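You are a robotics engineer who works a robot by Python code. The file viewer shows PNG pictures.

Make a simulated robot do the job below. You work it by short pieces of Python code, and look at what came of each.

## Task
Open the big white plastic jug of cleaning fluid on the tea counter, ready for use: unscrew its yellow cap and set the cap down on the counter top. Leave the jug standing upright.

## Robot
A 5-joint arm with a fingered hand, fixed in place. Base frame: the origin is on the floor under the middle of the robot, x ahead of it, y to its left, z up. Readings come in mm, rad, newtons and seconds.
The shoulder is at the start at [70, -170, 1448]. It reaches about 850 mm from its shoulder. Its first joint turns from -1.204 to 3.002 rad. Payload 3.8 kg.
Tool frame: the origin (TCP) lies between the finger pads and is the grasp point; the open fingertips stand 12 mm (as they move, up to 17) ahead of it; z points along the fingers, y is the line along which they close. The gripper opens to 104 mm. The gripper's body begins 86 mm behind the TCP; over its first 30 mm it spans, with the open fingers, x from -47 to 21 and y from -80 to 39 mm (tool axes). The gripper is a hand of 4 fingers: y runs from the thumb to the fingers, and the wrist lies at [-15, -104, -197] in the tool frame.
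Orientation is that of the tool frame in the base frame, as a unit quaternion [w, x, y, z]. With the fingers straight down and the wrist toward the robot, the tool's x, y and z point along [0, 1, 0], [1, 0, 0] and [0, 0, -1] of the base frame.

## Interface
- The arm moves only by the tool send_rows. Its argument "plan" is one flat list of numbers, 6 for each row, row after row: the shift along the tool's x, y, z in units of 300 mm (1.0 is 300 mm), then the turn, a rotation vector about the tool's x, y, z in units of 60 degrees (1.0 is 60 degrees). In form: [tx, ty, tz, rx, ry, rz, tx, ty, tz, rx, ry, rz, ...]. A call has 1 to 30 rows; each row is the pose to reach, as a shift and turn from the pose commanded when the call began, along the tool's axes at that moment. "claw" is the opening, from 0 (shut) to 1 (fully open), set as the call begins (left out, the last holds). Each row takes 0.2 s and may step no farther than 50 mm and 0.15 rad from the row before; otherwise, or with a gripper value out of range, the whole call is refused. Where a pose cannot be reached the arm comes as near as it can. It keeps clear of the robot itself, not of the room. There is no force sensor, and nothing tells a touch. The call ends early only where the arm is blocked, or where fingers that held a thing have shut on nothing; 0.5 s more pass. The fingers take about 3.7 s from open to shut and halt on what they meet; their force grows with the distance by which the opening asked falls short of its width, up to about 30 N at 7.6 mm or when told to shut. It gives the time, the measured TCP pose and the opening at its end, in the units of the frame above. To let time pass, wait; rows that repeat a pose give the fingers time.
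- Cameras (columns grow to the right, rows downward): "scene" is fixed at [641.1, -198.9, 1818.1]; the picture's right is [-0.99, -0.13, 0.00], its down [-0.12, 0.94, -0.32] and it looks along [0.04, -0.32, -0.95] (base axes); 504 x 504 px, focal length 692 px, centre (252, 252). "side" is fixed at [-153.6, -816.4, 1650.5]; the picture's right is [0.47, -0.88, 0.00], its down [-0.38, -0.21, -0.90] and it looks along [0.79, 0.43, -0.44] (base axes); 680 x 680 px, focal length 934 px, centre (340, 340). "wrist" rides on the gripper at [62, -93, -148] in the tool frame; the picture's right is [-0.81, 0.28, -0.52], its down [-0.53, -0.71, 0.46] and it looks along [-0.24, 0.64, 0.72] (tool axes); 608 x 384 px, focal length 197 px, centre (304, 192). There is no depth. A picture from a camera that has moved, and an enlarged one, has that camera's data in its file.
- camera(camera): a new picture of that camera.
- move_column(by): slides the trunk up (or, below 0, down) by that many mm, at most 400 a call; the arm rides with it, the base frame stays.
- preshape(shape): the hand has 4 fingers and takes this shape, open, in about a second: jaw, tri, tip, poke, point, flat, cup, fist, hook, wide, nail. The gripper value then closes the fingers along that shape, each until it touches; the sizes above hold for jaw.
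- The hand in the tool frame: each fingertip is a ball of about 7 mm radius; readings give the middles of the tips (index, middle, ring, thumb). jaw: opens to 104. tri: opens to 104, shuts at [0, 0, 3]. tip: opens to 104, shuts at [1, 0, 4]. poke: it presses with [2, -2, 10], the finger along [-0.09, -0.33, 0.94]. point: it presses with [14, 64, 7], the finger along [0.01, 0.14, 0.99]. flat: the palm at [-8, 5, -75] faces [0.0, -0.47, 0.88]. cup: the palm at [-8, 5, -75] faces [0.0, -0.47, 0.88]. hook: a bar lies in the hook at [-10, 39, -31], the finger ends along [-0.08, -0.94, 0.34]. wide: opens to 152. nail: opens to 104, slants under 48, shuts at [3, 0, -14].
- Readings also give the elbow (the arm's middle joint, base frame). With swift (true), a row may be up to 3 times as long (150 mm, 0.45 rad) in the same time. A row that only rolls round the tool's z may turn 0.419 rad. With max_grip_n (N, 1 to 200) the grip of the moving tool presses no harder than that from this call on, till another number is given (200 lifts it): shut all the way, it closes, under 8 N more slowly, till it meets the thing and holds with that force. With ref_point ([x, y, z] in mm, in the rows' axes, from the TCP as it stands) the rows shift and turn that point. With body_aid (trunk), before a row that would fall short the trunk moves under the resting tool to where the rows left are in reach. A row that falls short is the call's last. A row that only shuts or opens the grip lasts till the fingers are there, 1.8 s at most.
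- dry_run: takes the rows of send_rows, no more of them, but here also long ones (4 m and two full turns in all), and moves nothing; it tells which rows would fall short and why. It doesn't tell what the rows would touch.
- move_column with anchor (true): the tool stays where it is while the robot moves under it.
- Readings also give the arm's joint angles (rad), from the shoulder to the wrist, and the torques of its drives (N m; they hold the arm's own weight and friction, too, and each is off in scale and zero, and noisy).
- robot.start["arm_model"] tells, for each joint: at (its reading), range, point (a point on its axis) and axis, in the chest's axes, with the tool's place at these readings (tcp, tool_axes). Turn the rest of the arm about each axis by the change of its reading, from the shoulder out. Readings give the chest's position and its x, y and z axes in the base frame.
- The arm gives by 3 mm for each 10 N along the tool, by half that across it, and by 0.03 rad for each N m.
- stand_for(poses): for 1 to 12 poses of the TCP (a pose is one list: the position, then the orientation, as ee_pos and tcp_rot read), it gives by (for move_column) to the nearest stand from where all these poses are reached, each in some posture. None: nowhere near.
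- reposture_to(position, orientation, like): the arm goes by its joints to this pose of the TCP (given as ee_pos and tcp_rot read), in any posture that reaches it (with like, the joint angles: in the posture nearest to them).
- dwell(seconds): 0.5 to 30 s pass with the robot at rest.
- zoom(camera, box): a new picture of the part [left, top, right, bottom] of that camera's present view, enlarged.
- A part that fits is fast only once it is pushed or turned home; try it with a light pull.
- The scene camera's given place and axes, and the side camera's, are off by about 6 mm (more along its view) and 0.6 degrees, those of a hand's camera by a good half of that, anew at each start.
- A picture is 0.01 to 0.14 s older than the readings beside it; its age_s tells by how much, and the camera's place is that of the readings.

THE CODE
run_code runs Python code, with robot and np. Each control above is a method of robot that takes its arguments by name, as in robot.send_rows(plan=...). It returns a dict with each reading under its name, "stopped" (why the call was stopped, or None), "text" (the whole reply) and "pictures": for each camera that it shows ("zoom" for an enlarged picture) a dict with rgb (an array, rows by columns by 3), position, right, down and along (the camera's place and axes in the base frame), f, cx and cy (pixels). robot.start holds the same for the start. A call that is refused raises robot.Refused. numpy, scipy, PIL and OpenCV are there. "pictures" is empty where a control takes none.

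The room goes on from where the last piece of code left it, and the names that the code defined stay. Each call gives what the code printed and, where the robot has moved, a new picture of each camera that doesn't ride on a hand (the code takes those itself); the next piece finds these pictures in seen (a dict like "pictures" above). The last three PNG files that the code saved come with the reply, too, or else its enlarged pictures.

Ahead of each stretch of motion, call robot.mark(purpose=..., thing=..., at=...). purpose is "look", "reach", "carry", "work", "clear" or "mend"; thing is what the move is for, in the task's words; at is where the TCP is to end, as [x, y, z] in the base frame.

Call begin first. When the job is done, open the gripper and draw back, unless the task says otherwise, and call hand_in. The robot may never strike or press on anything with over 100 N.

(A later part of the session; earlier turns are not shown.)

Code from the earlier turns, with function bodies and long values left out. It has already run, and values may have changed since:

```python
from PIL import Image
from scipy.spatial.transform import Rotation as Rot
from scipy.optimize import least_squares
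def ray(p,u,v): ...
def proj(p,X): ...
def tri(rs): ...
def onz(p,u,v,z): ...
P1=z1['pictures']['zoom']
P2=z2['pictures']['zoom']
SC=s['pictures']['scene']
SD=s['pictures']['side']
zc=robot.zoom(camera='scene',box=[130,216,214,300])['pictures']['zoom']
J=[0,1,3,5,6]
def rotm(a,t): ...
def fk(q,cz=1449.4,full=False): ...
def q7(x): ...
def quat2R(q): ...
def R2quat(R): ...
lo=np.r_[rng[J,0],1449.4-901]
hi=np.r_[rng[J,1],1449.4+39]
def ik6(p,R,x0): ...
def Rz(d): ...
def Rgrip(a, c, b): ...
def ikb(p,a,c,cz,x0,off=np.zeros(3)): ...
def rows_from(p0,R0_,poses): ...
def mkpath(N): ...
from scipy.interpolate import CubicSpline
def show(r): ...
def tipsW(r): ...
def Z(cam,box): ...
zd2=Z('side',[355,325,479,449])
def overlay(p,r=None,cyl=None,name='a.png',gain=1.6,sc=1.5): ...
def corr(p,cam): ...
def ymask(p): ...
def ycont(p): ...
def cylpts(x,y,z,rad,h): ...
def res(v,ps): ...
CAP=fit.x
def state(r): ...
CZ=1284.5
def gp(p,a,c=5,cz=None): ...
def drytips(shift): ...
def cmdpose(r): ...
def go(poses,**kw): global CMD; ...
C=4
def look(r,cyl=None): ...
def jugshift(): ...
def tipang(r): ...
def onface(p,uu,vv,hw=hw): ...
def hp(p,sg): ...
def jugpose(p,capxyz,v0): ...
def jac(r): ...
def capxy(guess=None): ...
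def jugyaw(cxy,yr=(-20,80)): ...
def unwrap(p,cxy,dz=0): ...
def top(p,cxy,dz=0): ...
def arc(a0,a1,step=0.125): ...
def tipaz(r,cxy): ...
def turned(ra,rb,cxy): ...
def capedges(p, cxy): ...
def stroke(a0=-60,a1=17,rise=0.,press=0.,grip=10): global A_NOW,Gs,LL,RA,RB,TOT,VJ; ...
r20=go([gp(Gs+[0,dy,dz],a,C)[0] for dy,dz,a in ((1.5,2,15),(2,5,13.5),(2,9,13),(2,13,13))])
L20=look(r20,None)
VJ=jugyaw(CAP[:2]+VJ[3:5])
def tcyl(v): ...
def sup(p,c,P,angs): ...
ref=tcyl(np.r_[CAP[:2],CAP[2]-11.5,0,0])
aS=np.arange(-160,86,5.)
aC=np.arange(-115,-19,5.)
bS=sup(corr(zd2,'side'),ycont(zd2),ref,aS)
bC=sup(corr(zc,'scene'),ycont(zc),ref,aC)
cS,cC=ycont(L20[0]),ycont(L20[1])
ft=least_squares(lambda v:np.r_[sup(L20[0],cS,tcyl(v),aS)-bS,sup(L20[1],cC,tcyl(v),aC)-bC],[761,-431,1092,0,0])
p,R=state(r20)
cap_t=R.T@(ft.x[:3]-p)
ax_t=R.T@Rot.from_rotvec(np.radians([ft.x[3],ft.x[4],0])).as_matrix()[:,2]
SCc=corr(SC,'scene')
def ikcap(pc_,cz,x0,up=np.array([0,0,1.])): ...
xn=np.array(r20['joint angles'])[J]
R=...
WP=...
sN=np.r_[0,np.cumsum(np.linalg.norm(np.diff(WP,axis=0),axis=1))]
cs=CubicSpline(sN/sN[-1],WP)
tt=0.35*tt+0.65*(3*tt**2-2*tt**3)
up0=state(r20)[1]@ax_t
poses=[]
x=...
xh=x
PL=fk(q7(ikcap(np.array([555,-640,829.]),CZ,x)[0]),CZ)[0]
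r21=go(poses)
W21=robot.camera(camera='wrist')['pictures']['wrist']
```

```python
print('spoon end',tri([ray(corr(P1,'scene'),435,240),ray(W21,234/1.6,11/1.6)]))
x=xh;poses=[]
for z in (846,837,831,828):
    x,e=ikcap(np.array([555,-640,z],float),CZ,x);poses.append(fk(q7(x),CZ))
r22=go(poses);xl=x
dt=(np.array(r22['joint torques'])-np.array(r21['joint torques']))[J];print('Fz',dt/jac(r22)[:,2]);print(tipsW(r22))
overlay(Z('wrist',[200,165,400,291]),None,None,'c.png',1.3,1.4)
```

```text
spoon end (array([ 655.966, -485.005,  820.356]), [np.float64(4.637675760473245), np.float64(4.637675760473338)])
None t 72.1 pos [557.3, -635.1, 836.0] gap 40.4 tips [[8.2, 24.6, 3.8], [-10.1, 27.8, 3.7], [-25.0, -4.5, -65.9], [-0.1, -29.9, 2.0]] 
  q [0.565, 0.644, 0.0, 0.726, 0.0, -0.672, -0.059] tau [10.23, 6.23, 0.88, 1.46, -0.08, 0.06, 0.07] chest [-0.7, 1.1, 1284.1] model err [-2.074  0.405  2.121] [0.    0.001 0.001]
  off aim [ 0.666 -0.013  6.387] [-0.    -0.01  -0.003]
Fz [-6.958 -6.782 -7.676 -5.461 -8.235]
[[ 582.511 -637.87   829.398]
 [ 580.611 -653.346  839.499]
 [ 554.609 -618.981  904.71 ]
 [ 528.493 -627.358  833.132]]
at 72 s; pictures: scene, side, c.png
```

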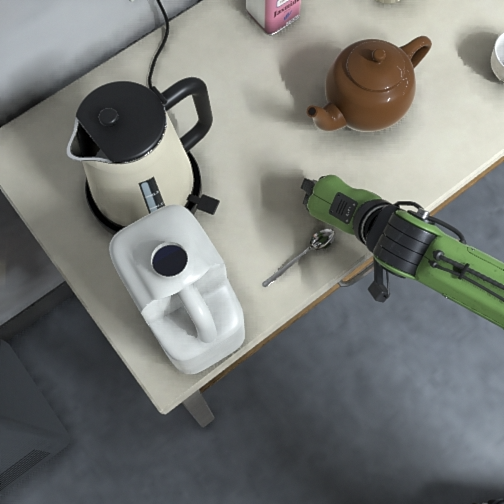

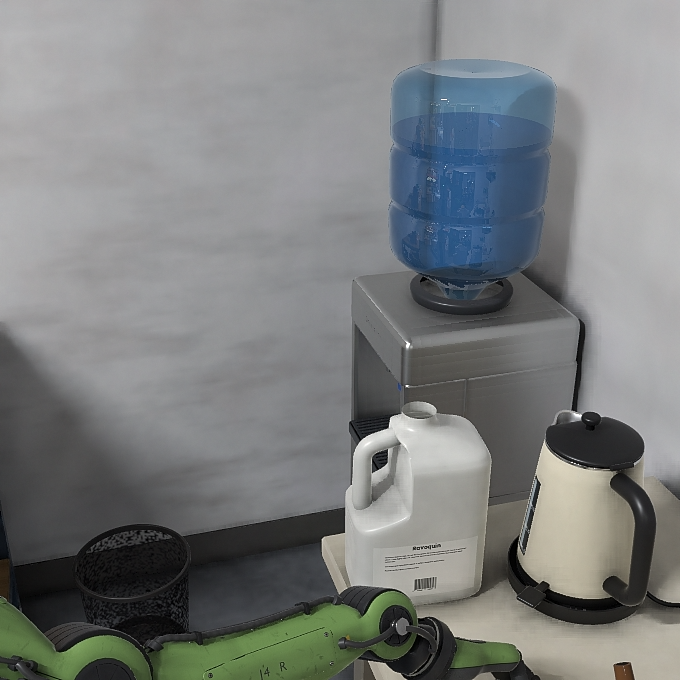

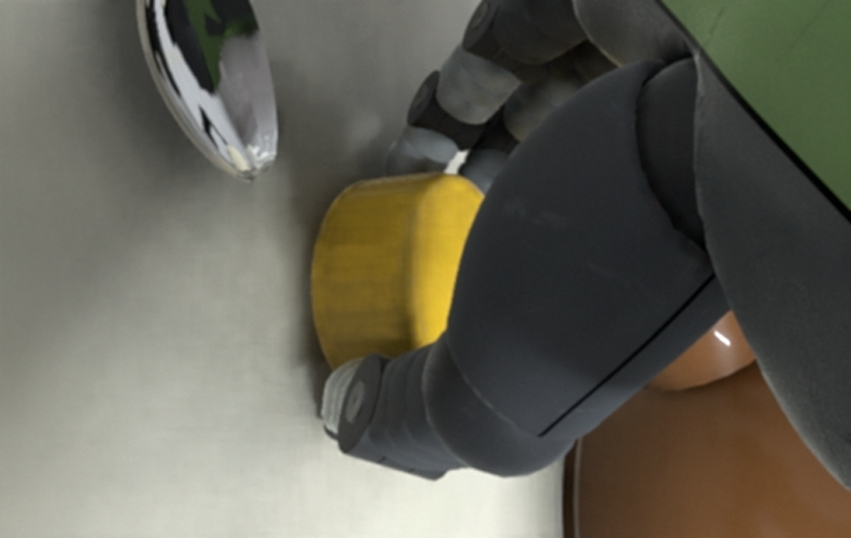

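```python
def seq(pts,x):
    out=[]
    for q in pts:
        x,e=ikcap(np.array(q,float),CZ,x);assert e<.3;out.append(fk(q7(x),CZ))
    return out
back=seq([(555,-640,835),(555,-640,835.5),(555,-640,836),(555,-640,837),(555,-640,839),(555,-640,848),(554,-639,868),(548,-632,900),(533,-617,935),(512,-598,968),(488,-578,996),(466,-561,1016),(452,-551,1026)],xl)
robot.mark(purpose='clear',thing='yellow cap of the jug',at=[float(v) for v in back[-1][0]])
r23=go(back,claw=0.75)
overlay(Z('scene',[270,130,410,270]),None,None,'a.png',1.3,1.3);overlay(robot.camera(camera='wrist')['pictures']['wrist'],None,None,'c.png',1.1,1.6)
now=robot.camera(camera='scene')['pictures']['scene'];Image.fromarray(np.hstack([SC['rgb'],now['rgb']])).save('b.png')
```

```text
None t 75.2 pos [456.0, -545.7, 1027.5] gap 77.9 tips [[9.3, 45.5, 3.8], [-8.7, 46.2, 4.1], [-24.9, -7.4, -55.2], [-0.4, -47.5, 3.4]] 
  q [0.361, 0.836, 0.0, 1.766, 0.0, -1.84, 0.356] tau [10.06, 10.1, 0.87, 2.57, -0.07, 0.32, 0.06] chest [0.1, -1.2, 1284.0] model err [ 0.432  0.399 -0.33 ] [ 0.001 -0.002  0.001]
  off aim [ 0.413  1.566 -0.113] [0.001 0.001 0.005]
at 75 s; pictures: scene, side, a.png, c.png, b.png
```

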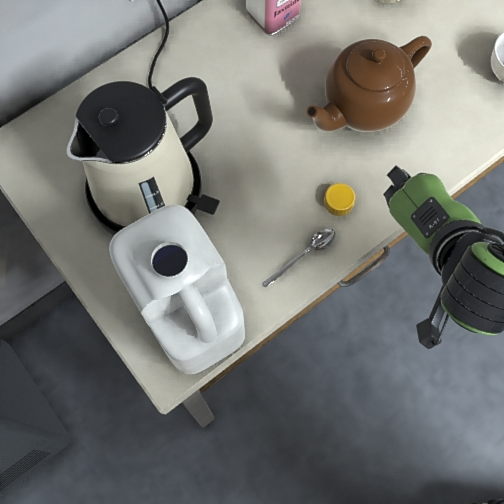

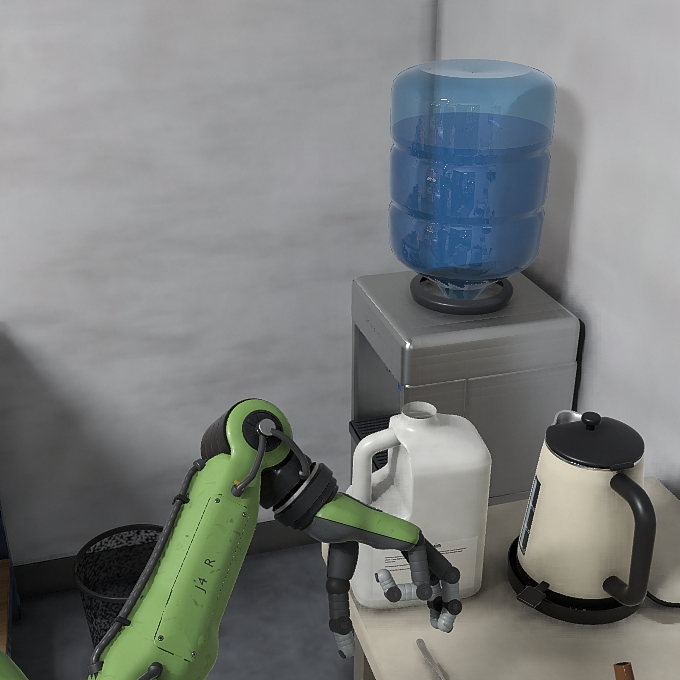

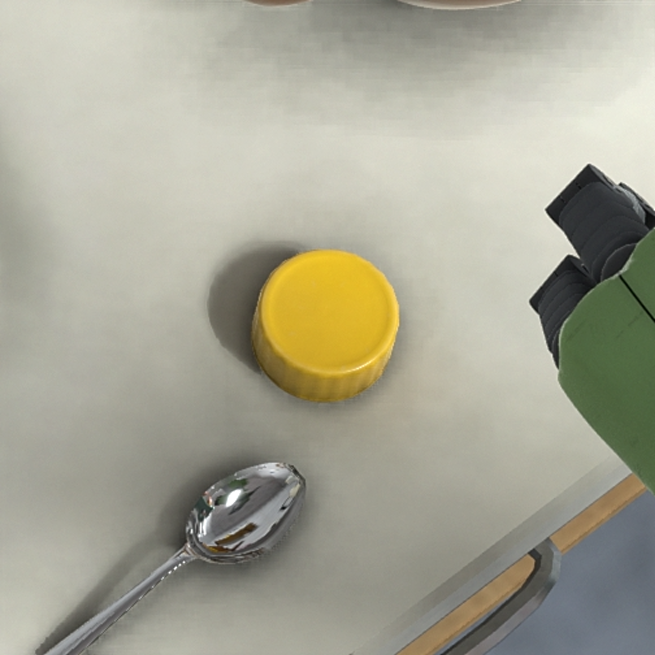

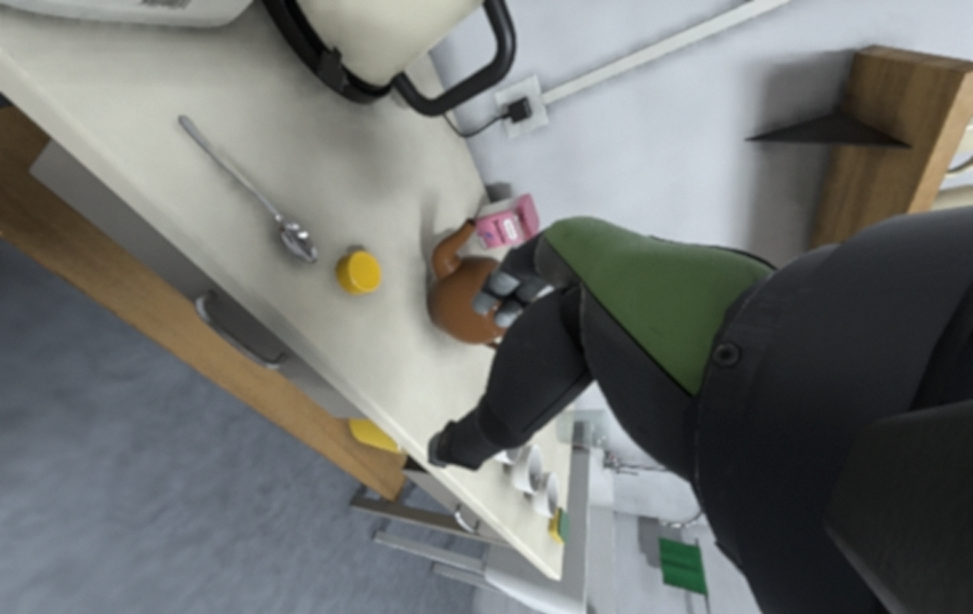

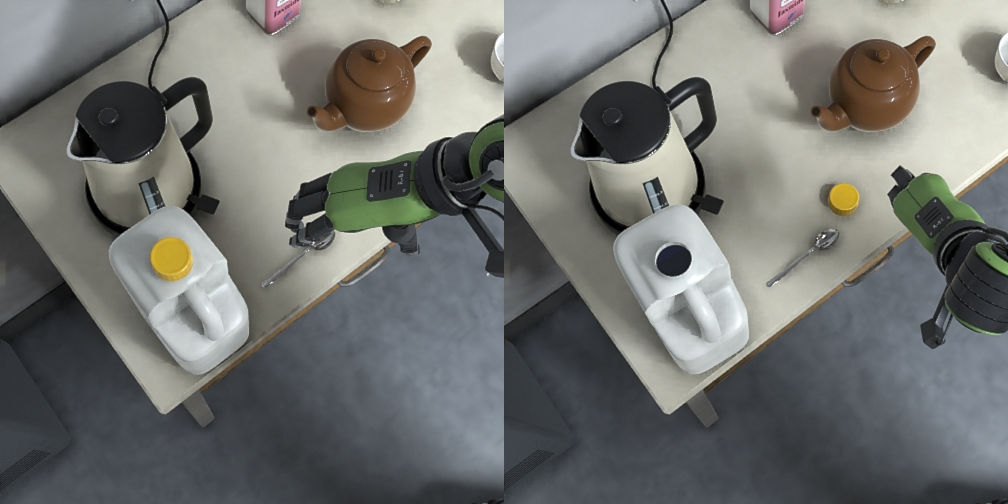

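Request:
hand_in()

```text
Handed in.
```

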